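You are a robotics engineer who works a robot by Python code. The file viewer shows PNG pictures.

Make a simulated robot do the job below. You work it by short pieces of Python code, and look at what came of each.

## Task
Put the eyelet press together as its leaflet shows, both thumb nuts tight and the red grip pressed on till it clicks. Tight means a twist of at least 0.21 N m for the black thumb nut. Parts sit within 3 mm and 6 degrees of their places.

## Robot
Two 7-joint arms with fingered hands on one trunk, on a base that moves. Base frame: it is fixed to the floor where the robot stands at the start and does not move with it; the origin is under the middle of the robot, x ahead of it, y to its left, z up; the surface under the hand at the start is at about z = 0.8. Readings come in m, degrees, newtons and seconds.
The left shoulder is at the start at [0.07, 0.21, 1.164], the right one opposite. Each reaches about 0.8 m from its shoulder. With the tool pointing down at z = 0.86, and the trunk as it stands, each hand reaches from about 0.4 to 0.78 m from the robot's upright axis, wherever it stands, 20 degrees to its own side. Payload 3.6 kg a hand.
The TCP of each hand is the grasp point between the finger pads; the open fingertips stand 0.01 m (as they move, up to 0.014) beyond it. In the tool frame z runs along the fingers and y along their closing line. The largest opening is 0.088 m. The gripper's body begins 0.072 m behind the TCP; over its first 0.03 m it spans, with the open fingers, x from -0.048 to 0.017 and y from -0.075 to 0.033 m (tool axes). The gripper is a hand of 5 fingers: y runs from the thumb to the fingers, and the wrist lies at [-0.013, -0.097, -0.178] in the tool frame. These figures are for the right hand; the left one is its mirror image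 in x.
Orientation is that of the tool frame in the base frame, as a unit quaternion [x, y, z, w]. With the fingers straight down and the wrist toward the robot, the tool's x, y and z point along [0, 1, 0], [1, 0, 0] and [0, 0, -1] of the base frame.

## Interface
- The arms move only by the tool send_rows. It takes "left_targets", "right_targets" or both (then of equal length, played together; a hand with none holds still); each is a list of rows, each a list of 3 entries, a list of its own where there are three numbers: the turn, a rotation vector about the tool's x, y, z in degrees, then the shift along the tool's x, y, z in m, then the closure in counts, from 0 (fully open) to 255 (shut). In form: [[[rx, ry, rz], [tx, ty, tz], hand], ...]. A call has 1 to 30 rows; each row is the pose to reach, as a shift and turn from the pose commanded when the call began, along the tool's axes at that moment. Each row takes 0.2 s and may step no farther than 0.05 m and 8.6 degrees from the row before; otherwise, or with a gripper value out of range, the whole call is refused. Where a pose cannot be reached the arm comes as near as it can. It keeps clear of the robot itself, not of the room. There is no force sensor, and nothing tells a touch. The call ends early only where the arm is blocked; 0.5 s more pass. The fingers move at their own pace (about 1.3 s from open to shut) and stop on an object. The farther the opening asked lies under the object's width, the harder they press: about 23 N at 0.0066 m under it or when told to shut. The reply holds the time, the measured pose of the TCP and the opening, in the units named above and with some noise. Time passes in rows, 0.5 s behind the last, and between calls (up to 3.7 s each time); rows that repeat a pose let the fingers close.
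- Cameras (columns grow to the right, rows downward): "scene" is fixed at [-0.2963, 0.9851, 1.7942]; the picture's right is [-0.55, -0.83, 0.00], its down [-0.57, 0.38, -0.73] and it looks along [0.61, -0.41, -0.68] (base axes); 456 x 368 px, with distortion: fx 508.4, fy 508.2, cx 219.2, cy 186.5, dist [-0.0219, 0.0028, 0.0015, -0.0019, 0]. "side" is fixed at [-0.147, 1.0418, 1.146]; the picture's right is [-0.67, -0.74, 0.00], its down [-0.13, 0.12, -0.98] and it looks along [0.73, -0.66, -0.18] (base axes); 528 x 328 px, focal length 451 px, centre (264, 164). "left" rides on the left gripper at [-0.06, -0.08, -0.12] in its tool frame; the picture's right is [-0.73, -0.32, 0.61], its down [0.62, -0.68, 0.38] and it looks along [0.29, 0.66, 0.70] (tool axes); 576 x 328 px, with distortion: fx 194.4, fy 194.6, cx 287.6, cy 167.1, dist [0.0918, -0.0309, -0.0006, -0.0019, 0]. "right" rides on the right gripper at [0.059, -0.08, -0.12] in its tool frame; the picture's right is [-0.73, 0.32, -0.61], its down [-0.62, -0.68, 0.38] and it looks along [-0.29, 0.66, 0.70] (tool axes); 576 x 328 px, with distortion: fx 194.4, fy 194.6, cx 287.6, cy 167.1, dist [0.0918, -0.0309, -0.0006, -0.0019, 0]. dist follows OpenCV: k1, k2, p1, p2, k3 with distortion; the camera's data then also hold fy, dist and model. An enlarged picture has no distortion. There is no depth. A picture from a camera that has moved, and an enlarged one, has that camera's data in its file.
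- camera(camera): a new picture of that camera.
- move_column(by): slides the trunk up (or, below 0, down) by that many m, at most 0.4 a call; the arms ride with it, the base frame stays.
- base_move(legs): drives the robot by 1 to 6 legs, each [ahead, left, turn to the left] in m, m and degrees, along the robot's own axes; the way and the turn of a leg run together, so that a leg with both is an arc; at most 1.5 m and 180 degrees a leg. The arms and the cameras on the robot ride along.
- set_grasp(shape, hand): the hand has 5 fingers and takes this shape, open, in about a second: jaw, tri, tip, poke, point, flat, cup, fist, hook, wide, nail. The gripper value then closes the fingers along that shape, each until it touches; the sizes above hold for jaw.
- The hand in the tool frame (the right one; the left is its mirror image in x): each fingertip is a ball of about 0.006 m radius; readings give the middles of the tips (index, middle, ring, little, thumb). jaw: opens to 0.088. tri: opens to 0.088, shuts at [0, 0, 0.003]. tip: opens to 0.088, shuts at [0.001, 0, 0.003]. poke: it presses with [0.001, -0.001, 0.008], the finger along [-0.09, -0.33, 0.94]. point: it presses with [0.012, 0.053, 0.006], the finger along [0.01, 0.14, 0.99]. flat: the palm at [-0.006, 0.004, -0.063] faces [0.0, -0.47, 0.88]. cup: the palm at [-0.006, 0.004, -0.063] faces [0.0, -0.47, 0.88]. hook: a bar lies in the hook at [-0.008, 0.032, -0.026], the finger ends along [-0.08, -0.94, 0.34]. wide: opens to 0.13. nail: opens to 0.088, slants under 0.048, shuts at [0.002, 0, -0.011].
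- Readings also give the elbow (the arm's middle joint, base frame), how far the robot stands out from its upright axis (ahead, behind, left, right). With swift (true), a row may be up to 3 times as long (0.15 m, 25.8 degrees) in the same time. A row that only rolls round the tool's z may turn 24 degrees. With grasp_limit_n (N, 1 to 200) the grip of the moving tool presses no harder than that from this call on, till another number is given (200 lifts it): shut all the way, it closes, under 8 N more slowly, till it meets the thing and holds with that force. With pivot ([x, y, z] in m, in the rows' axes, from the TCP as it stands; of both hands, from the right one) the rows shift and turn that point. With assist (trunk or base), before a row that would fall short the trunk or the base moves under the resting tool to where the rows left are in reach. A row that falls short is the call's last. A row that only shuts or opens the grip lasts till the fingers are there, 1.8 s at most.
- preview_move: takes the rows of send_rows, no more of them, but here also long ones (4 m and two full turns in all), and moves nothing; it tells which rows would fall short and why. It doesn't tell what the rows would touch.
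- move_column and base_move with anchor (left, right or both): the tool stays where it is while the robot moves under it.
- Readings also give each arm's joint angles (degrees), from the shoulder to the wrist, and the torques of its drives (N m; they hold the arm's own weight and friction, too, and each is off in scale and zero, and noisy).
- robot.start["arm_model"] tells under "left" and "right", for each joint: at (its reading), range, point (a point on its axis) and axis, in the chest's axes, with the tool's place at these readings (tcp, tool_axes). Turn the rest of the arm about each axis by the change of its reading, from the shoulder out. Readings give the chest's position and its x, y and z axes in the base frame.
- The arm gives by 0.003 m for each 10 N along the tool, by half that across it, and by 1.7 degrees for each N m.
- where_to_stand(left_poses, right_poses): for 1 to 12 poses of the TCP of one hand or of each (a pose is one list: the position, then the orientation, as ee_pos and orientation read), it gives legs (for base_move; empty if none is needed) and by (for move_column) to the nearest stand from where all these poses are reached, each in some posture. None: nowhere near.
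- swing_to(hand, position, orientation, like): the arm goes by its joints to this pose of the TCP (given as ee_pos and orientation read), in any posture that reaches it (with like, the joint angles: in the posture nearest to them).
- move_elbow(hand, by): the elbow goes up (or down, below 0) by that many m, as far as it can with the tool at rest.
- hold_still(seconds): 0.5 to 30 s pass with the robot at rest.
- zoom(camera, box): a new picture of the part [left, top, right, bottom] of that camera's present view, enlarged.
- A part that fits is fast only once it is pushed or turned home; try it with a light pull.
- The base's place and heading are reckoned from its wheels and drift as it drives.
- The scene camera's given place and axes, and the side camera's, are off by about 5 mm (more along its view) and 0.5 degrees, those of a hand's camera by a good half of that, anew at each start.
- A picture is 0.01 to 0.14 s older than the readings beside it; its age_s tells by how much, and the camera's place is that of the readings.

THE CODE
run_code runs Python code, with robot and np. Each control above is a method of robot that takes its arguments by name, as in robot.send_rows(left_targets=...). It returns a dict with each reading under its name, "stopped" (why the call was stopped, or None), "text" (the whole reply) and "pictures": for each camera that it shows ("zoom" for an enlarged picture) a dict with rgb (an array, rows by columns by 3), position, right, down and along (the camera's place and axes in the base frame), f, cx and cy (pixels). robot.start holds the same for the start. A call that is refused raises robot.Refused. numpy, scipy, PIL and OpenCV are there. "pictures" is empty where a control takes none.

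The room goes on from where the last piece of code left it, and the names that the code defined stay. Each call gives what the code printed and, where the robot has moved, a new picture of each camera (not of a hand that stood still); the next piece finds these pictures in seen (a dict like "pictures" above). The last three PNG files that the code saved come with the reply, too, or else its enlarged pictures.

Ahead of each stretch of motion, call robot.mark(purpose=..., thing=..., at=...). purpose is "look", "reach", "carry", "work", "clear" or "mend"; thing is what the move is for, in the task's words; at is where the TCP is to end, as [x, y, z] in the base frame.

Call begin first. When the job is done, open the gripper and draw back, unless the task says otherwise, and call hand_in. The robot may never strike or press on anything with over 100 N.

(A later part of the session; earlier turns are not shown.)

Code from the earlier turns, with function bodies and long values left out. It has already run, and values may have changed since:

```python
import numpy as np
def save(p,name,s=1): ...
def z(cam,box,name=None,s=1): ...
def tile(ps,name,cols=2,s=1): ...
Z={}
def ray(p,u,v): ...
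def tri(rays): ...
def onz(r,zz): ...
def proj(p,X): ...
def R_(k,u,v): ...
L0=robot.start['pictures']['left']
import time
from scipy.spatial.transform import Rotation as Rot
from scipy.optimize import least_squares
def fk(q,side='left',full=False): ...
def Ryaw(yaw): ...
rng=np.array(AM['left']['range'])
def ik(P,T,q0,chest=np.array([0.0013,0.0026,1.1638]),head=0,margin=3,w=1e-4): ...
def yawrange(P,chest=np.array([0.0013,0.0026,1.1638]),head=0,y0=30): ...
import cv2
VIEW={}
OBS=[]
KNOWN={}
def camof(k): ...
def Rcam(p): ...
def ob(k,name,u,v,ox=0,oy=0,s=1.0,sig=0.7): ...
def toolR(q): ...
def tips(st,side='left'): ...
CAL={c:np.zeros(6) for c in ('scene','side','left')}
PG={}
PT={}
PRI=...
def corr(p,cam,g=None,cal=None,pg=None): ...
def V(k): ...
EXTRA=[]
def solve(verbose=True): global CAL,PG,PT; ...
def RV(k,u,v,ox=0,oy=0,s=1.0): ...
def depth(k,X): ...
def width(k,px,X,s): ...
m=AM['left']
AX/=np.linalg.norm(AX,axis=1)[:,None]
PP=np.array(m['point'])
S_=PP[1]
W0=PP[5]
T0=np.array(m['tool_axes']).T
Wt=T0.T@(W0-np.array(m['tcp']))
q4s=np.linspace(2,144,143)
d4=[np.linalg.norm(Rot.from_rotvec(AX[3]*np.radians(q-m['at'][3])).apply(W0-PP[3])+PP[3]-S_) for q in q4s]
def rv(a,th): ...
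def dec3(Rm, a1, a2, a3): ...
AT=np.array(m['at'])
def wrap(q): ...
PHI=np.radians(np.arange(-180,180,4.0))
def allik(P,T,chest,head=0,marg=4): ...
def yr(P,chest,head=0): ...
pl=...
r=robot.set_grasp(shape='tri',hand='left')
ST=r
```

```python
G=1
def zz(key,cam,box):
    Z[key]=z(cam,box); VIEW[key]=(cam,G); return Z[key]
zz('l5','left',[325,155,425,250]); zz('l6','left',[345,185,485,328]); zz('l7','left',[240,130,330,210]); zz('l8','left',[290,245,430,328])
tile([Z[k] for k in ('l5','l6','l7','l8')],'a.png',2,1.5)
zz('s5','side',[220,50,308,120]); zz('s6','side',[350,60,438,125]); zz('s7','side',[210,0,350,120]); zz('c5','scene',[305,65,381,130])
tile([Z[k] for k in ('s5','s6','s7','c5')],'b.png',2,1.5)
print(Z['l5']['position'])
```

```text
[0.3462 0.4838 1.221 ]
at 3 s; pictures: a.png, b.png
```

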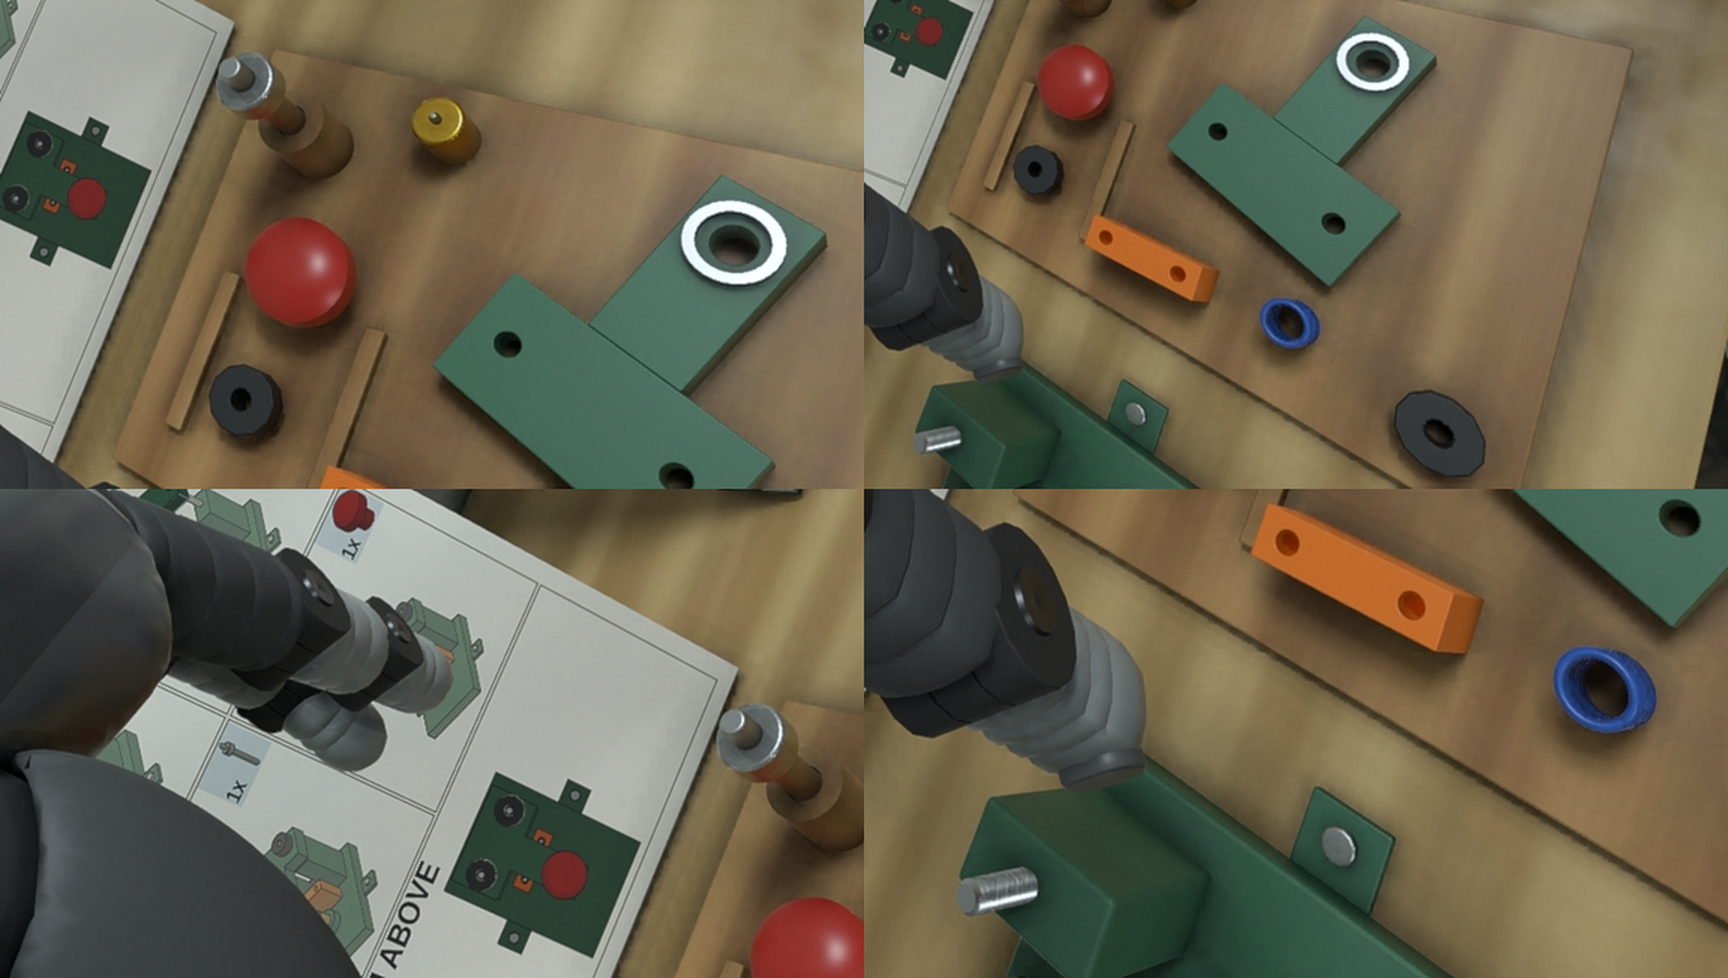

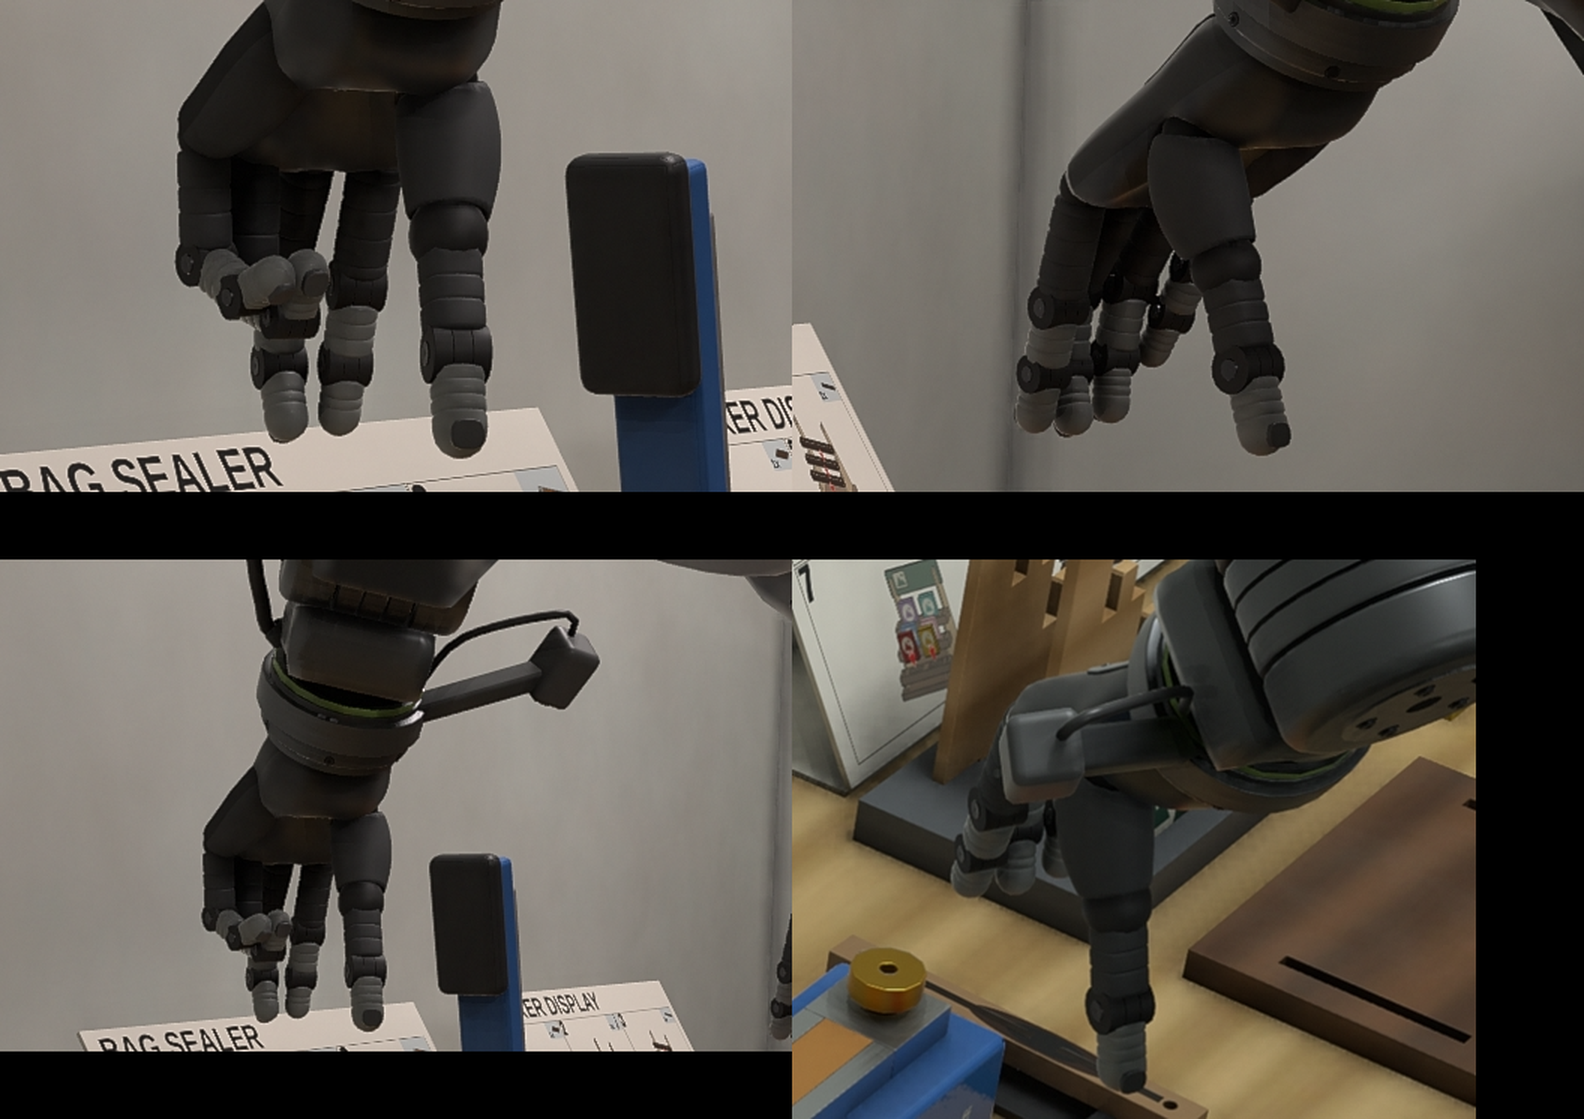

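```python
print(seen['left']['position'],seen['left']['along'],seen['left']['right'])
for i in range(3):
    p=robot.camera(camera='left')['pictures']['left']; print(p['position'],p['along'],p['right'],p['age_s'])
for n,u,v in [('plungtop',229,69),('dietip',434,117),('nut1',240,398),('h1',507,344),('hring',733,242)]: ob('l5',n,u,v,0,0,1.5)
for n,u,v in [('h1',1218,131),('h2',1333,223),('hring',1372,62),('or1',1105,237),('or2',1178,273),('nut1',1035,169),('nut2',1438,433),('spring',1287,324),('boardc',1631,49),('htop',1328,287),('studBtop',920,444)]: ob('l6',n,u,v,864,0,1.5)
for n,u,v in [('plungtop',733,722),('lred',564,875),('lc1',640,843),('lscr',575,795),('lcorner',738,667)]: ob('l7',n,u,v,0,489,1.5)
for n,u,v in [('or1',1287,542),('or2',1411,605),('h2',1679,519),('studBtop',967,897),('spring',1599,690),('tabR',1339,847)]: ob('l8',n,u,v,864,489,1.5,sig=1.0)
ob('c1','tabR',523,247,0,0,1.7); ob('s1','tabR',533,276,0,0,1.5,sig=1.5)
ST1=dict(ST); ST1['left_ee_pos']=[0.44235,0.5133,1.1012]; ST1['right_ee_pos']=[0.4106,0.167,1.0768]
tl=tips(ST1);tr=tips(ST1,'right')
for i,n in enumerate(['i','m','r','l','t']):
    KNOWN['L1'+n]=(tl[i],0.0006); KNOWN['R1'+n]=(tr[i],0.0006)
ob('s5','L1t',460,432,0,0,1.5,1.5); ob('s5','L1m',285,421,0,0,1.5,1.5); ob('s5','L1i',340,414,0,0,1.5,1.5)
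ob('s6','R1t',1262,432,792,0,1.5,1.5); ob('c5','R1t',1120,1068,792,559.5,1.5,1.5); ob('c5','R1i',972,877,792,559.5,1.5,1.5); ob('c5','R1m',1017,874,792,559.5,1.5,1.5)
ob('l7','L1m',350,735,0,489,1.5,1.5); ob('l7','L1i',416,677,0,489,1.5,2)
# drift: old readings -> new readings frame
DR=np.zeros(3)
def dT(X,dr,vec=False):
    R=Rot.from_euler('z',dr[2]).as_matrix()
    return R@X if vec else R@X+np.array([dr[0],dr[1],0])
def corr(p,cam,g=None,cal=None,pg=None,dr=None):
    cal=CAL if cal is None else cal; pg=PG if pg is None else pg; dr=DR if dr is None else dr
    c=cal[cam].copy()
    if cam=='left' and g in pg: c=c+pg[g]
    R=Rcam(p); R2=Rot.from_rotvec(c[3:]).as_matrix()@R; pos=np.array(p['position'])+R.T@c[:3]
    if cam!='left' or g==0:
        pos=dT(pos,dr); R2=dT(R2.T,dr,True).T
    q=dict(p); q['position']=pos; q['right'],q['down'],q['along']=R2
    return q
PGS=np.array([.0004]*3+[np.radians(.1)]*3)
def solve(verbose=True):
    global CAL,PG,PT,DR
    names=sorted({o[1] for o in OBS}); groups=sorted({VIEW[o[0]][1] for o in OBS if camof(o[0])=='left'},key=str)
    for n in names:
        if n not in PT:
            if n in KNOWN: PT[n]=KNOWN[n][0].copy()
            else: PT[n]=tri([ray(V(o[0]),o[2],o[3]) for o in OBS if o[1]==n])[0]
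    cams=list(CAL); x0=np.concatenate([CAL[c] for c in cams]+[DR]+[PG.get(g,np.zeros(6)) for g in groups]+[PT[n] for n in names])
    keys=sorted({o[0] for o in OBS}); ni={n:i for i,n in enumerate(names)}
    byk={k:([ni[o[1]] for o in OBS if o[0]==k],np.array([o[2:5] for o in OBS if o[0]==k])) for k in keys}
    def unpack(x):
        cal={c:x[6*i:6*i+6] for i,c in enumerate(cams)}; j=21
        pg={g:x[j+6*i:j+6*i+6] for i,g in enumerate(groups)}; j+=6*len(groups)
        return cal,x[18:21],pg,x[j:].reshape(-1,3)
    cache={}
    def f(x):
        cal,dr,pg,X=unpack(x); out=[]
        for k in keys:
            cam,g=VIEW[k]; sig=(cal[cam].tobytes(),dr.tobytes(),pg[g].tobytes() if cam=='left' else 0)
            if cache.get(k,(0,))[0]!=sig: cache[k]=(sig,corr(Z[k],cam,g,cal,pg,dr))
            p=cache[k][1]; idx,A=byk[k]
            D=(X[idx]-p['position'])@np.array([p['right'],p['down'],p['along']]).T
            uv=np.array([p['cx'],p['cy']])+p['f']*D[:,:2]/D[:,2:]
            out.append(((uv-A[:,:2])/A[:,2:3]).ravel())
        for c in cams: out.append(cal[c]/PRI[c])
        out.append(dr/np.array([.006,.006,np.radians(.6)]))
        for g in groups: out.append(pg[g]/PGS)
        for n in names:
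            if n in KNOWN:
                K=KNOWN[n][0]; K=dT(K,dr) if n[:2] in('L0','R0') and len(n)==3 else K
                out.append((X[ni[n]]-K)/KNOWN[n][1])
        for e in EXTRA: out.append(np.atleast_1d(e(lambda n:X[ni[n]])))
        return np.concatenate(out)
    s=least_squares(f,x0,x_scale=0.001,loss='soft_l1',f_scale=2.0,max_nfev=40)
    cal,dr,pg,X=unpack(s.x); CAL={c:cal[c].copy() for c in cams}; PG={g:pg[g].copy() for g in groups}; DR=dr.copy()
    C=np.linalg.pinv(s.jac.T@s.jac); sd=np.sqrt(np.diag(C))[21+6*len(groups):].reshape(-1,3)
    for n in names: PT[n]=X[ni[n]].copy()
    if verbose:
        for c in cams: print(c,CAL[c][:3],np.degrees(CAL[c][3:]))
        print('drift',DR[:2],np.degrees(DR[2]),'cost',s.cost,len(s.fun))
        for g in groups: print('pg',g,PG[g][:3]*1000,np.degrees(PG[g][3:]))
        for o in OBS:
            e=proj(V(o[0]),PT[o[1]])-np.array(o[2:4])
            if np.linalg.norm(e)>2.5*o[4]: print('res',o[0],o[1],np.round(e,1))
    return {n:sd[ni[n]] for n in names}
t0=time.time();sd=solve();print(time.time()-t0)
for n in PT: print(n,PT[n],np.round(sd[n]*1000,1), (PT[n]-KNOWN[n][0])*1000 if n in KNOWN else '')
```

```text
[0.3462 0.4838 1.221 ] [ 0.7139  0.0506 -0.6985] [-0.5509 -0.5752 -0.6046]
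[0.3462 0.4838 1.221 ] [ 0.7139  0.0506 -0.6985] [-0.5509 -0.5752 -0.6046] 0.037
[0.3462 0.4838 1.221 ] [ 0.7139  0.0506 -0.6985] [-0.5509 -0.5752 -0.6046] 0.037
[0.3462 0.4838 1.221 ] [ 0.7139  0.0506 -0.6985] [-0.5509 -0.5752 -0.6046] 0.037
scene [ 0.0021 -0.0037  0.0049] [ 0.3428 -0.4723  0.3587]
side [0.0008 0.0024 0.0019] [-0.2246  0.1572  0.0044]
left [-0.0013 -0.0038  0.0029] [0.0124 0.1143 0.0886]
drift [ 0.002  -0.0008] 0.6714929201279305 cost 59.408372773765976 349
pg 0 [ 0.1293 -0.3584 -0.2375] [-0.0647 -0.0162  0.0197]
pg 1 [-0.1521  0.2873  0.2695] [ 0.0663  0.0289 -0.0099]
res l1 plungtop [-3.3 -2.1]
4.259503126144409
L0i [0.4255 0.423  1.0995] [0.7 0.7 0.4] [-3.1473  4.4389 -0.0489]
L0m [0.4266 0.4379 1.0986] [0.7 0.7 0.5] [-3.4009  4.6607 -0.6097]
L0r [0.4264 0.4515 1.1018] [0.8 0.8 0.6] [-2.7519  4.4443  0.8796]
L0t [0.3265 0.4276 1.1001] [0.7 0.8 0.5] [-3.1401  3.1131 -0.0631]
R0t [0.4176 0.0927 1.0754] [0.9 0.8 0.6] [0.8317 3.9067 0.4801]
baseBL [0.4592 0.7509 0.8125] [1.4 1.2 1.2] 
baseFR [0.3455 0.6064 0.8125] [1.  0.9 0.9] 
boardc [0.3615 0.3506 0.8072] [0.7 0.7 0.9] 
dietip [0.5259 0.4211 0.8386] [0.9 0.7 0.9] 
h1 [0.4628 0.4762 0.8235] [0.8 0.7 0.8] 
h2 [0.4027 0.4808 0.8235] [0.8 0.7 0.8] 
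hbot [0.3909 0.5038 0.8076] [0.8 0.7 0.9] 
hring [0.4273 0.4087 0.8277] [0.7 0.6 0.9] 
htop [0.3907 0.5042 0.8234] [0.8 0.7 0.8] 
lc1 [0.6324 0.5047 0.8145] [1.1 0.9 1. ] 
lcorner [0.6501 0.4223 0.8055] [1.2 0.9 1.1] 
lred [0.6378 0.5321 0.8364] [1.1 0.9 0.9] 
lscr [0.6505 0.5038 0.8442] [1.1 0.9 0.9] 
nut1 [0.5281 0.555  0.8227] [0.9 0.8 0.8] 
nut2 [0.3378 0.5238 0.8227] [0.9 0.7 0.8] 
or1 [0.4693 0.5526 0.8416] [0.8 0.8 0.8] 
or2 [0.4349 0.5421 0.8415] [0.8 0.7 0.8] 
orbot [0.4251 0.5461 0.8075] [0.9 0.8 0.9] 
ortop [0.4251 0.546  0.8412] [0.9 0.8 0.8] 
pin1 [0.4092 0.6992 0.8263] [1.2 1.  0.9] 
pin2 [0.419  0.6645 0.8263] [1.1 1.  0.9] 
plungtop [0.5716 0.4516 0.8998] [0.9 0.7 0.8] 
ring [0.3831 0.6734 0.8234] [1.1 0.9 0.9] 
spring [0.3931 0.5276 0.837 ] [0.8 0.7 0.8] 
studAbase [0.4423 0.7218 0.8774] [1.1 1.  0.8] 
studAtop [0.4423 0.7216 0.9073] [1.1 1.  0.7] 
studBbase [0.4587 0.664  0.8776] [0.9 0.9 0.8] 
studBtop [0.4586 0.6639 0.9072] [0.9 0.9 0.7] 
L1i [0.4864 0.4897 1.0987] [0.5 0.5 0.4] [-0.1724 -0.5496  0.0275]
L1m [0.4924 0.5033 1.0976] [0.5 0.4 0.4] [ 0.1358 -0.1442 -0.3487]
L1t [0.3955 0.5302 1.0996] [0.6 0.5 0.5] [-0.2065 -0.2141 -0.1247]
R1i [0.4583 0.1551 1.0747] [0.5 0.5 0.5] [ 0.0904 -0.0439  0.1466]
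R1m [0.4537 0.1415 1.0738] [0.5 0.5 0.5] [-0.0901 -0.0722 -0.0107]
R1t [0.3638 0.1839 1.0755] [0.5 0.5 0.5] [-0.1134  0.2648 -0.2246]
tabR [0.4206 0.6144 0.8066] [1.  0.9 1. ]
at 3 s; pictures: none, as the robot has not moved
```

```python
from scipy.interpolate import PchipInterpolator
def cnt(w): return int(round(np.clip(255*(1-w/0.088),0,255)))
def Rt(yaw,lx=0,ly=0): return Ryaw(yaw)@Rot.from_rotvec(np.radians([lx,ly,0])).as_matrix()
CMD=dict(P=np.array([0.4423,0.5133,1.1012]),a=np.array([-19.65,0,0.]),c=0)
LOG=[]
def plan(wps,v=0.04,w=8.0,ease=True,start=None):
    # wps: (P, angles(yaw,lx,ly), closure)
    s0=CMD if start is None else start
    X=[np.r_[s0['P'],s0['a'],s0['c']]]+[np.r_[p,np.r_[a,0,0][:3],c] for p,a,c in wps]; X=np.array(X,float)
    cost=lambda D:np.maximum(np.linalg.norm(D[:,:3],axis=1)/v,np.linalg.norm(D[:,3:6],axis=1)/w)
    t=np.r_[0,np.cumsum(np.maximum(cost(np.diff(X,axis=0)),1e-3))]
    f=PchipInterpolator(t,X); tt=np.linspace(0,t[-1],600); Y=f(tt); s=np.r_[0,np.cumsum(cost(np.diff(Y,axis=0))+1e-9)]
    L=s[-1]
    if ease:
        n=int(np.ceil(L+1.5)); sp=np.minimum(1,np.minimum((np.arange(n)+1)/2.0,(n-np.arange(n))/3.0))
        while sp.sum()<L: n+=1; sp=np.minimum(1,np.minimum((np.arange(n)+1)/2.0,(n-np.arange(n))/3.0))
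    else: n=max(1,int(np.ceil(L-1e-3))); sp=np.ones(n)
    ss=np.cumsum(sp)/sp.sum()*L
    return f(np.interp(ss,s,tt))
def torows(Y):
    R0=Rt(*CMD['a']); rows=[]
    for y in Y:
        rvv=np.degrees(Rot.from_matrix(R0.T@Rt(*y[3:6])).as_rotvec())
        rows.append([[float(round(a,3)) for a in rvv],[float(round(a,5)) for a in R0.T@(y[:3]-CMD['P'])],int(round(y[6]))])
    return rows
def angs(R):
    y=np.degrees(np.arctan2(R[1,1],R[0,1])); y=CMD['a'][0]+wrap(y-CMD['a'][0])
    return y,np.degrees(Rot.from_matrix(Rt(*CMD['a']).T@R).as_rotvec())
def report(r,quiet=False):
    global ST
    ST=r; R=toolR(r['left_orientation']); y,e=angs(R)
    LOG.append((CMD['P'].copy(),CMD['a'].copy(),CMD['c'],r['left_ee_pos'],r['left_orientation'],r['left_gripper_width'],r['left_joint angles'],r['left_joint torques']))
    if not quiet or r['stopped']:
        print('t',r['clock'],'stop',r['stopped'],'cmd',CMD['P'],CMD['a'],'err mm',np.round((np.array(r['left_ee_pos'])-CMD['P'])*1000,1),'rot err',np.round(e,2),'w',r['left_gripper_width'])
        print('  q',r['left_joint angles'],'tau',r['left_joint torques'],'chest',r['chest position']); print('  tips',r['left_fingertips'][0],r['left_fingertips'][1],r['left_fingertips'][4])
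def send(Y,quiet=False,**kw):
    global G
    Y=np.atleast_2d(Y); assert len(Y)<=30,len(Y)
    r=robot.send_rows(left_targets=torows(Y),**kw)
    CMD['P']=Y[-1,:3].copy();CMD['a']=Y[-1,3:6].copy();CMD['c']=int(round(Y[-1,6])); G+=1
    report(r,quiet)
    if r['stopped']: print(r['text']); raise RuntimeError('stopped')
    return r
def go(wps,v=0.04,w=8.0,ease=True,**kw): return send(plan(wps,v,w,ease),**kw)
def pv(Y):
    r=robot.preview_move(left_targets=torows(Y)); print(len(Y),r['text']); return r
D=PT['dietip'].copy()
Y=plan([([D[0]-0.004,D[1]+0.006,0.965],[-97],cnt(0.04)),([D[0],D[1],0.925],[-100],cnt(0.036)),([D[0],D[1],0.862],[-100],cnt(0.036))])
print(Y); r=pv(Y); print(r.keys())
```

```text
[[   0.4461    0.5096    1.101   -23.6041    0.        0.        5.2928]
 [   0.4538    0.5022    1.0994  -31.5122    0.        0.       16.1321]
 [   0.4615    0.4946    1.096   -39.4204    0.        0.       27.3629]
 [   0.4692    0.4868    1.0905  -47.3286    0.        0.       39.0662]
 [   0.4771    0.4788    1.0826  -55.2367    0.        0.       51.3527]
 [   0.485     0.4705    1.0718  -63.1449    0.        0.       64.379 ]
 [   0.4931    0.4618    1.0575  -71.053     0.        0.       78.3796]
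 [   0.5014    0.4526    1.0386  -78.9612    0.        0.       93.7324]
 [   0.5099    0.4424    1.0133  -86.8693    0.        0.      111.1196]
 [   0.5189    0.4311    0.9789  -94.5792    0.        0.      131.4398]
 [   0.5251    0.4223    0.941   -99.4215    0.        0.      148.4527]
 [   0.5259    0.4211    0.9015 -100.        0.        0.      151.    ]
 [   0.5259    0.4211    0.8752 -100.        0.        0.      151.    ]
 [   0.5259    0.4211    0.862  -100.        0.        0.      151.    ]]
14 every row is in reach
left fingertips at the last pose, as now bent (base frame): [[0.508, 0.373, 0.861], [0.522, 0.369, 0.86], [0.545, 0.422, 0.906], [0.556, 0.422, 0.909], [0.532, 0.469, 0.862]]
dict_keys(['stopped', 'text', 'every row is in reach', 'left fingertips at the last pose, as now bent (base frame)', 'pictures'])
at 3 s; pictures: scene, side
```

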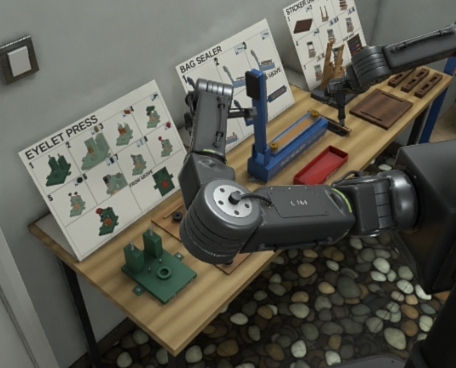

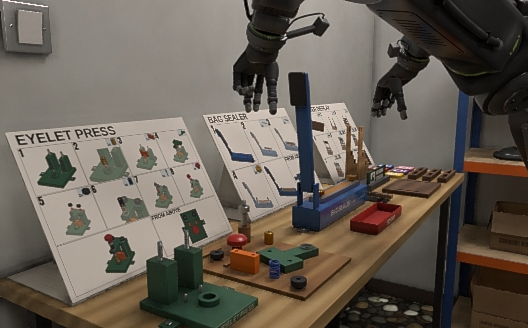

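```python
robot.mark(purpose="reach",thing="brass die",at=[D[0],D[1],0.832])
r=send(Y)
def zat(key,cam,X,half,asp=None):
    # zoom round world point X; half = half height in px of the full view
    p=corr(robot.camera(camera=cam)['pictures'][cam],cam,G); u,v=proj(p,X)
    if cam=='left':
        x,y=(u-p['cx'])/p['f'],(v-p['cy'])/p['f']; r2=x*x+y*y; k=1+0.0918*r2-0.0309*r2*r2; u,v=p['cx']+p['f']*x*k,p['cy']+p['f']*y*k
    H,W=p['rgb'].shape[:2]; hw=half*W/H
    u=np.clip(u,hw,W-hw); v=np.clip(v,half,H-half)
    return zz(key,cam,[int(round(u-hw)),int(round(v-half)),int(round(u+hw)),int(round(v+half))])
def draw(k,s=2,pts=(),circ=(),lines=(),tipsof=None):
    p=V(k); im=cv2.resize(np.asarray(Z[k]['rgb']),None,fx=s,fy=s,interpolation=cv2.INTER_CUBIC).copy()
    P_=lambda X:tuple(int(round(a)) for a in (proj(p,X)*s-0.5)*16)
    for X in pts: cv2.circle(im,P_(X),24,(255,0,255),-1,cv2.LINE_AA,4)
    for C,rad in circ:
        th=np.linspace(0,2*np.pi,37); C=np.array(C)
        for t in th: cv2.circle(im,P_(C+rad*np.array([np.cos(t),np.sin(t),0])),12,(0,255,255),-1,cv2.LINE_AA,4)
    for a,b in lines: cv2.line(im,P_(a),P_(b),(0,255,255),1,cv2.LINE_AA,4)
    if tipsof is not None:
        for X,rad in zip(tipsof,(0.006,0.006,0.006,0.0055,0.007)):
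            d=X-p['position']; d/=np.linalg.norm(d); a=np.cross(d,[0,0,1.]);a/=np.linalg.norm(a); b=np.cross(d,a)
            for t in np.linspace(0,2*np.pi,25): cv2.circle(im,P_(X+rad*(a*np.cos(t)+b*np.sin(t))),12,(255,255,0),-1,cv2.LINE_AA,4)
    return im
def ctips(): return CMD['P']+np.array(ST['left_fingertips'])@Rt(*CMD['a']).T
def pictcp(k):
    p=Z[k]; Rm=np.array([[-0.73,-0.32,0.61],[0.62,-0.68,0.38],[0.29,0.66,0.70]])
    R=Rcam(p).T@RMOUNT; return np.array(p['position'])-R@np.array([-0.06,-0.08,-0.12]),R
RMOUNT=Rcam(L0)@Ryaw(0)
zat('a1','side',D+[0,0,0.018],34); zat('a2','left',D+[0,0,0.005],45); zat('a3','side',D+[0,0,0.06],70); zat('a4','left',D,150)
print(pictcp('a2')[0]-CMD['P'],angs(pictcp('a2')[1]))
tile([draw(k,1.5,pts=[D,PT['plungtop']],tipsof=ctips()) for k in ('a1','a2','a3','a4')],'a.png',2)
```

```text
t 7.6 stop None cmd [0.5259 0.4211 0.862 ] [-100.    0.    0.] err mm [-2.1 -3.1  1.1] rot err [-0.01 -0.11 -0.02] w 0.0361
  q [57.0, 67.5, -66.6, 79.5, 116.4, -70.5, -79.6] tau [9.65, 6.17, 6.05, 1.27, 0.45, 0.11, 0.06] chest [-0.0537, 0.2418, 1.1627]
  tips [-0.0071, 0.0236, 0.0023] [0.0075, 0.0243, 0.003] [0.0002, -0.0241, 0.0021]
[-0.0009 -0.0026 -0.0006] (np.float64(-99.89767237033334), array([-0.2867, -0.0811, -0.1021]))
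at 8 s; pictures: scene, left, side, a.png
```

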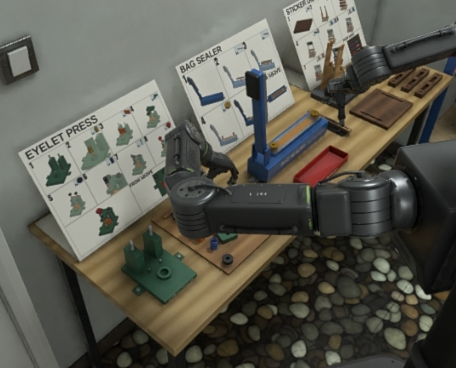

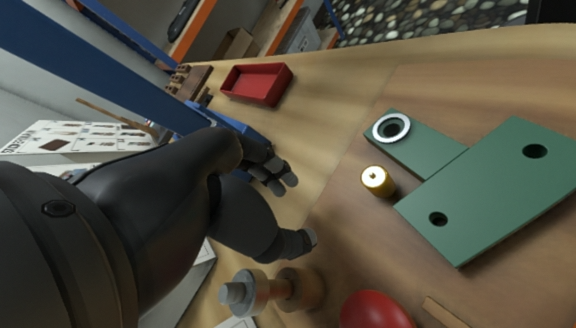

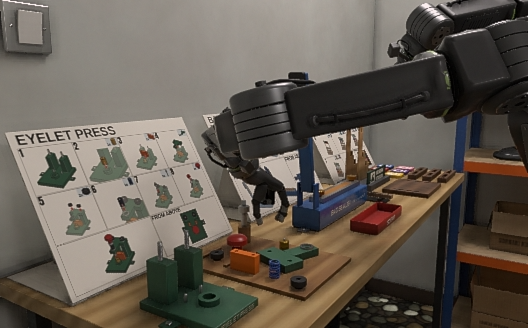

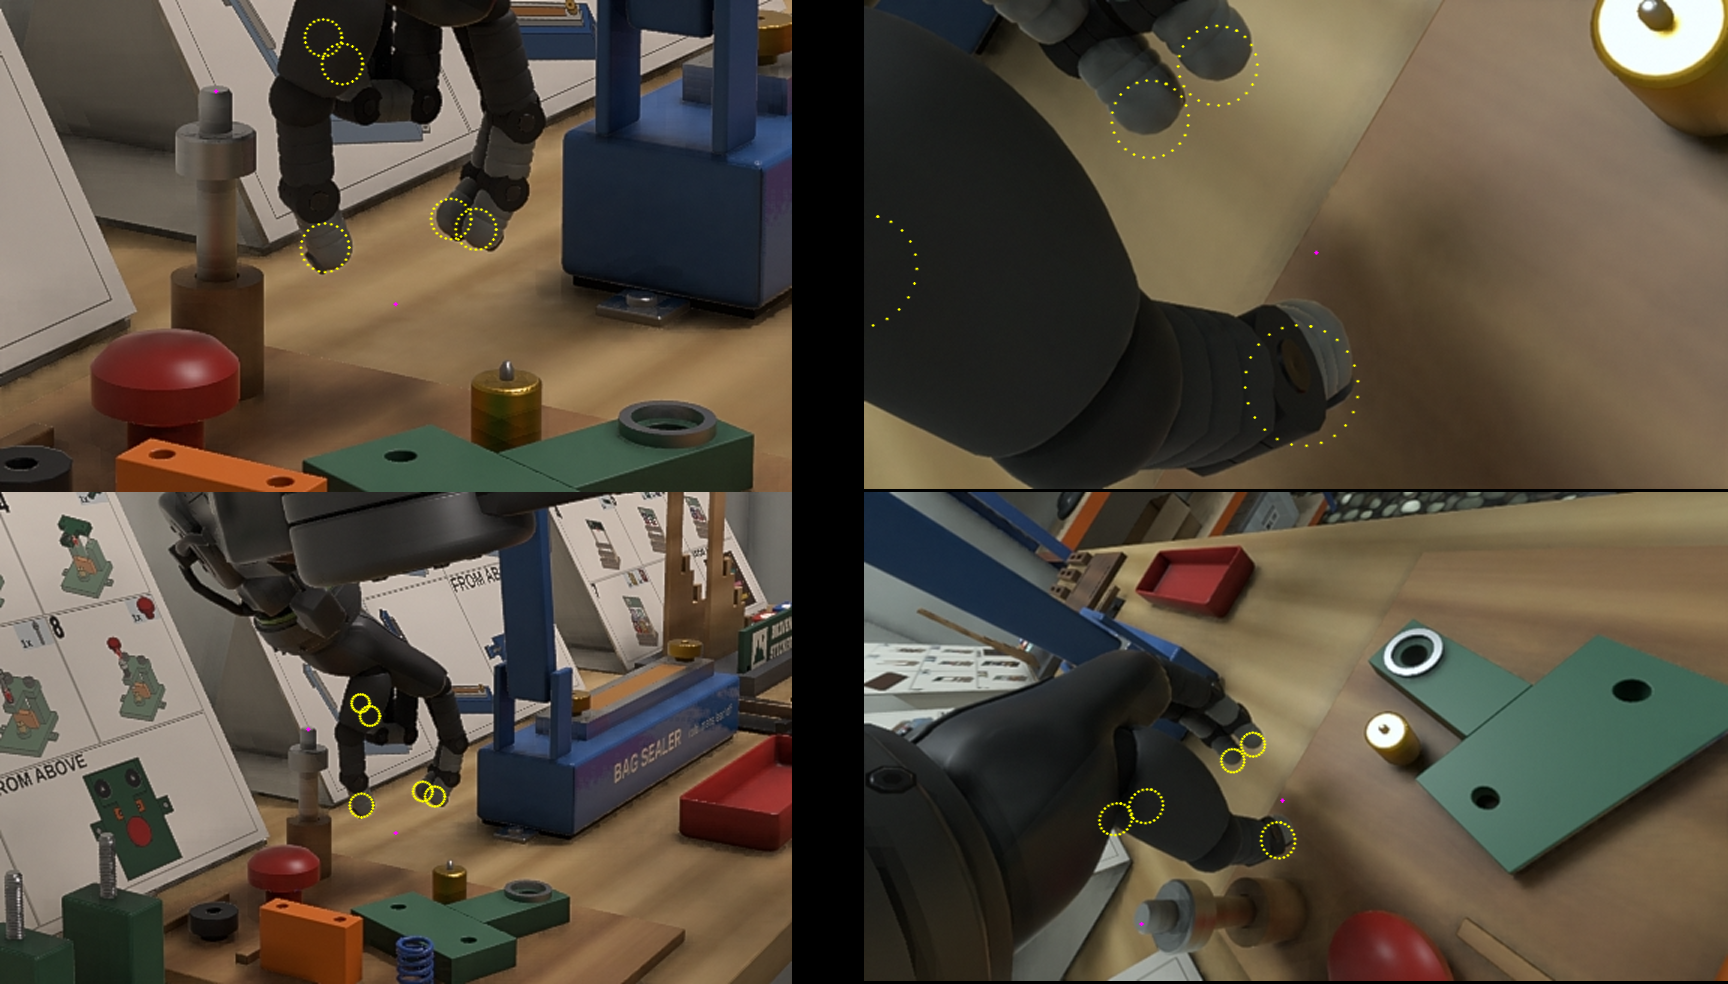

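```python
Dg=onz(RV('a1',506,363,0,0,1.5),0.8386); print(Dg)
zat('b1','left',Dg,40); zat('b2','side',Dg,28); zat('b3','left',PT['h1'],75); zat('b4','side',PT['or2'],45)
allp=[PT[k] for k in ('h1','h2','hring','or1','or2','nut1','nut2','spring','plungtop','htop','boardc')]
tile([draw(k,1.5,pts=allp+[Dg]) for k in ('b1','b2','b3','b4')],'a.png',2)
```

```text
[0.4667 0.4327 0.8386]
at 8 s; pictures: a.png
```

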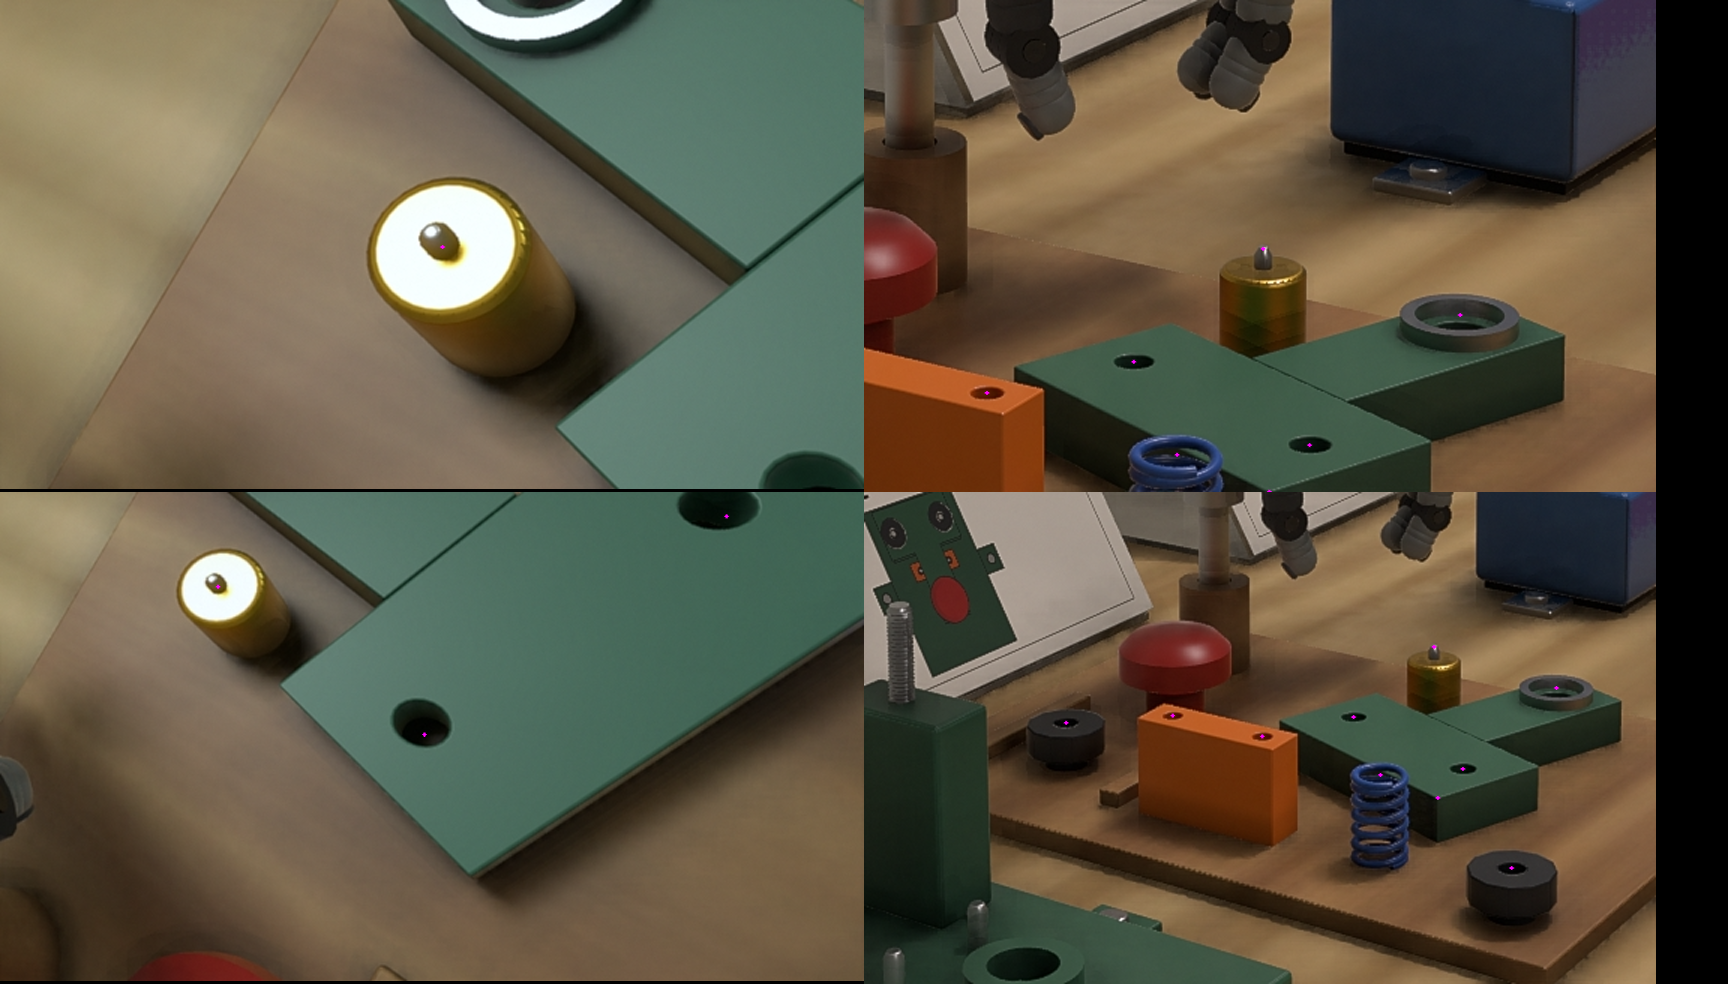

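```python
MP=np.array([-0.06,-0.08,-0.12])
u_,_,vt_=np.linalg.svd(Rcam(L0)@toolR(robot.start['left_orientation'])); RM0=u_@vt_
print(RM0)
HP={}  # group -> nominal hand pose (P,R,sigP,sigR)
def rmean(Rs): return Rot.from_matrix(np.array(Rs)).mean().as_matrix()
def setgroup(g,pic,sts):
    R=Rcam(pic).T@RM0; P=np.array(pic['position'])-R@MP
    Ps=[P]+[np.array(s['left_ee_pos']) for s in sts]; Rs=[R]+[toolR(s['left_orientation']) for s in sts]
    HP[g]=(np.mean(Ps,0),rmean(Rs),0.0009/np.sqrt(len(Ps)),np.radians(0.12))
setgroup(0,L0,[robot.start]); setgroup(1,Z['l5'],[ST1,ST1]); setgroup(2,Z['b1'],[ST]); print(G)
TK={} # tool-frame priors
PG={}
def hand(g,pg=None,dr=None):
    pg=PG if pg is None else pg; dr=DR if dr is None else dr
    P,R=HP[g][:2]; d=pg.get(g,np.zeros(6)); P=P+d[:3]; R=Rot.from_rotvec(d[3:]).as_matrix()@R
    if g==0: P=dT(P,dr); R=dT(R,dr,True)
    return P,R
def corr(p,cam,g=None,cal=None,pg=None,dr=None):
    cal=CAL if cal is None else cal; dr=DR if dr is None else dr; c=cal[cam]
    if cam=='left' and g in HP:
        P,Rh=hand(g,pg,dr); R=RM0@Rh.T; pos=P+Rh@MP
    else: R=Rcam(p); pos=np.array(p['position'])
    R2=Rot.from_rotvec(c[3:]).as_matrix()@R; pos=pos+R.T@c[:3]
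    if cam!='left': pos=dT(pos,dr); R2=dT(R2.T,dr,True).T
    q=dict(p); q['position']=pos; q['right'],q['down'],q['along']=R2
    return q
def world(n,g):
    if n.startswith('T:'): P,R=hand(g); return P+R@PT[n]
    return PT[n]
# rename left fingertip points to tool-frame points
ren={}
for g,st in ((0,robot.start),(1,ST1),(2,ST)):
    for i,n in enumerate('imrlt'):
        ren['L%d%s'%(g,n)]='T:%d%s'%(g,n); TK['T:%d%s'%(g,n)]=(np.array(st['left_fingertips'][i]),0.0003)
OBS=[(o[0],ren.get(o[1],o[1]))+tuple(o[2:]) for o in OBS]
for n in KNOWN: KNOWN[n]=(KNOWN[n][0],0.0009)
def addtips(g,st):
    for i,n in enumerate('imrlt'): TK['T:%d%s'%(g,n)]=(np.array(st['left_fingertips'][i]),0.0003)
def solve(verbose=True,free=None):
    global CAL,DR
    names=sorted({o[1] for o in OBS}); groups=sorted({VIEW[o[0]][1] for o in OBS if camof(o[0])=='left' or o[1].startswith('T:')})
    for n in names:
        if n not in PT:
            if n in KNOWN: PT[n]=KNOWN[n][0].copy()
            elif n in TK: PT[n]=TK[n][0].copy()
            elif n.startswith('T:'): PT[n]=np.array([0,0,0.01])
            else: PT[n]=tri([ray(V(o[0]),o[2],o[3]) for o in OBS if o[1]==n])[0]
    cams=list(CAL); x0=np.concatenate([CAL[c] for c in cams]+[DR]+[PG.get(g,np.zeros(6)) for g in groups]+[PT[n] for n in names])
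    keys=sorted({o[0] for o in OBS}); ni={n:i for i,n in enumerate(names)}
    byk={k:(np.array([ni[o[1]] for o in OBS if o[0]==k]),np.array([o[2:5] for o in OBS if o[0]==k]),np.array([o[1].startswith('T:') for o in OBS if o[0]==k])) for k in keys}
    def unpack(x):
        cal={c:x[6*i:6*i+6] for i,c in enumerate(cams)}; j=21
        pg={g:x[j+6*i:j+6*i+6] for i,g in enumerate(groups)}; j+=6*len(groups)
        return cal,x[18:21],pg,x[j:].reshape(-1,3)
    cache={}
    def f(x):
        cal,dr,pg,X=unpack(x); out=[]
        for k in keys:
            cam,g=VIEW[k]; idx,A,T=byk[k]; sig=(cal[cam].tobytes(),dr.tobytes(),pg[g].tobytes() if g in pg else 0)
            if cache.get(k,(0,))[0]!=sig:
                p=corr(Z[k],cam,g,cal,pg,dr); cache[k]=(sig,p,np.array([p['right'],p['down'],p['along']]).T,hand(g,pg,dr) if T.any() else None)
            _,p,Rk,h=cache[k]; XX=X[idx]
            if h is not None: XX[T]=h[0]+XX[T]@h[1].T
            D=(XX-p['position'])@Rk
            uv=np.array([p['cx'],p['cy']])+p['f']*D[:,:2]/D[:,2:]
            out.append(((uv-A[:,:2])/A[:,2:3]).ravel())
        for c in cams: out.append(cal[c]/PRI[c])
        out.append(dr/np.array([.006,.006,np.radians(.6)]))
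        for g in groups: out.append(pg[g]/np.repeat(HP[g][2:4],3))
        for n in names:
            if n in KNOWN:
                K=KNOWN[n][0]; K=dT(K,dr) if n[:2]=='R0' else K
                out.append((X[ni[n]]-K)/KNOWN[n][1])
            if n in TK: out.append((X[ni[n]]-TK[n][0])/TK[n][1])
        for e in EXTRA: out.append(np.atleast_1d(e(lambda n:X[ni[n]])))
        return np.concatenate(out)
    s=least_squares(f,x0,x_scale=0.001,loss='soft_l1',f_scale=2.0,max_nfev=15)
    cal,dr,pg,X=unpack(s.x); CAL={c:cal[c].copy() for c in cams}; PG.update({g:pg[g].copy() for g in groups}); DR=dr.copy()
    C=np.linalg.pinv(s.jac.T@s.jac); sd=np.sqrt(np.diag(C))[21+6*len(groups):].reshape(-1,3)
    for n in names: PT[n]=X[ni[n]].copy()
    if verbose:
        for c in cams: print(c,CAL[c][:3],np.degrees(CAL[c][3:]))
        print('drift',DR[:2],np.degrees(DR[2]),'cost',s.cost,len(s.fun))
        for g in groups[-3:]: print('pg',g,PG[g][:3]*1000,np.degrees(PG[g][3:]))
        for o in OBS:
            e=proj(V(o[0]),world(o[1],VIEW[o[0]][1]))-np.array(o[2:4])
            if np.linalg.norm(e)>2.5*o[4]: print('res',o[0],o[1],np.round(e,1))
    return {n:sd[ni[n]] for n in names}
ob('b1','die2top',447,250,0,0,1.5,1.2); ob('b2','die2top',1263,267,864,0,1.5); ob('b3','die2top',221,590,0,492,1.5,1)
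ob('b3','h1',421,723,0,492,1.5,1); ob('b3','h2',719,506,0,492,1.5,1.5); ob('b3','ha',472,875,0,492,1.5,1); ob('b3','hb',282,686,0,492,1.5,1); ob('b1','hb',558,427,0,0,1.5,1.2)
ob('b1','hc',747,268,0,0,1.5,1.5); ob('b3','hc',383,598,0,492,1.5,1)
ob('c4','ha',882,795,775.2,634.1,1.7,1); ob('c4','hb',1013,744,775.2,634.1,1.7,1); ob('c4','hc',1061,804,775.2,634.1,1.7,1)
ob('b2','ha',1015,368,864,0,1.5,1); ob('b2','hb',1171,324,864,0,1.5,1)
ob('l5','ha',434,365,0,0,1.5); ob('l5','hb',515,274,0,0,1.5); ob('l5','hc',590,324,0,0,1.5)
ob('a4','hring',1414,650,864,492,1.5); ob('a4','h1',1485,797,864,492,1.5); ob('a4','h2',1632,690,864,492,1.5); ob('a4','plungtop',1143,917,864,492,1.5,1.5)
ob('a2','T:2i',1213,44,864,0,1.5,2);ob('a2','T:2m',1146,99,864,0,1.5,2)
ob('b2','T:2t',1046,112,864,0,1.5,1.5); ob('b2','T:2i',1234,86,864,0,1.5,1.5); ob('b2','T:2m',1201,75,864,0,1.5,1.5)
for a in ('ha','hb','hc'): EXTRA.append(lambda g,a=a:(g(a)[2]-g('h1')[2])/0.0003)
sd=solve()
for n in ('die2top','h1','h2','ha','hb','hc','ring','pin1','pin2','studAtop','studBtop','plungtop'): print(n,PT[n],np.round(sd[n]*1000,1))
print('hand - cmd',hand(2)[0]-CMD['P'],angs(hand(2)[1]))
def htips(g=None,st=None):
    P,R=hand(G if g is None else g); return P+np.array((st or ST)['left_fingertips'])@R.T
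tile([draw(k,1.5,pts=[PT['die2top']],circ=[(PT['die2top'],0.0097)],tipsof=htips()) for k in ('b1','b2','a2','a1')],'a.png',2)
```

```text
[[-0.726  -0.3229  0.6072]
 [ 0.6236 -0.6815  0.3831]
 [ 0.2901  0.6567  0.6961]]
2
scene [ 0.0003 -0.002   0.0077] [ 0.2816 -0.5722  0.4318]
side [0.0008 0.0035 0.0038] [-0.2912  0.1213  0.0784]
left [-0.0012 -0.0024  0.0035] [-0.0536 -0.0168  0.125 ]
drift [ 0.002 -0.001] 0.6274008585198957 cost 71.99416391861735 421
pg 0 [0.0223 0.062  0.3108] [ 0.0115 -0.0311  0.0336]
pg 1 [-0.1588 -0.3191 -0.2804] [ 0.0113  0.0187 -0.0126]
pg 2 [ 0.3479  0.289  -0.2186] [-0.009   0.0233 -0.0145]
res l1 plungtop [-3.3 -1.9]
res lf T:0r [3.8 3.7]
die2top [0.4667 0.4321 0.8344] [0.6 0.6 0.7]
h1 [0.4623 0.4754 0.824 ] [0.6 0.6 0.6]
h2 [0.4025 0.48   0.824 ] [0.6 0.6 0.6]
ha [0.4773 0.497  0.8239] [0.6 0.6 0.7]
hb [0.474  0.4531 0.824 ] [0.6 0.6 0.7]
hc [0.4462 0.4541 0.8238] [0.6 0.6 0.7]
ring [0.383  0.6723 0.8238] [1.  0.9 0.8]
pin1 [0.409  0.6979 0.8266] [1.  0.9 0.8]
pin2 [0.4188 0.6633 0.8266] [1.  0.8 0.8]
studAtop [0.4421 0.7204 0.9073] [1.  0.9 0.7]
studBtop [0.4584 0.6628 0.9072] [0.8 0.8 0.6]
plungtop [0.5708 0.451  0.9002] [0.7 0.6 0.6]
hand - cmd [-0.0012 -0.0025 -0.0001] (np.float64(-99.9554854420146), array([-0.1207, -0.1596, -0.0443]))
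at 8 s; pictures: a.png
```

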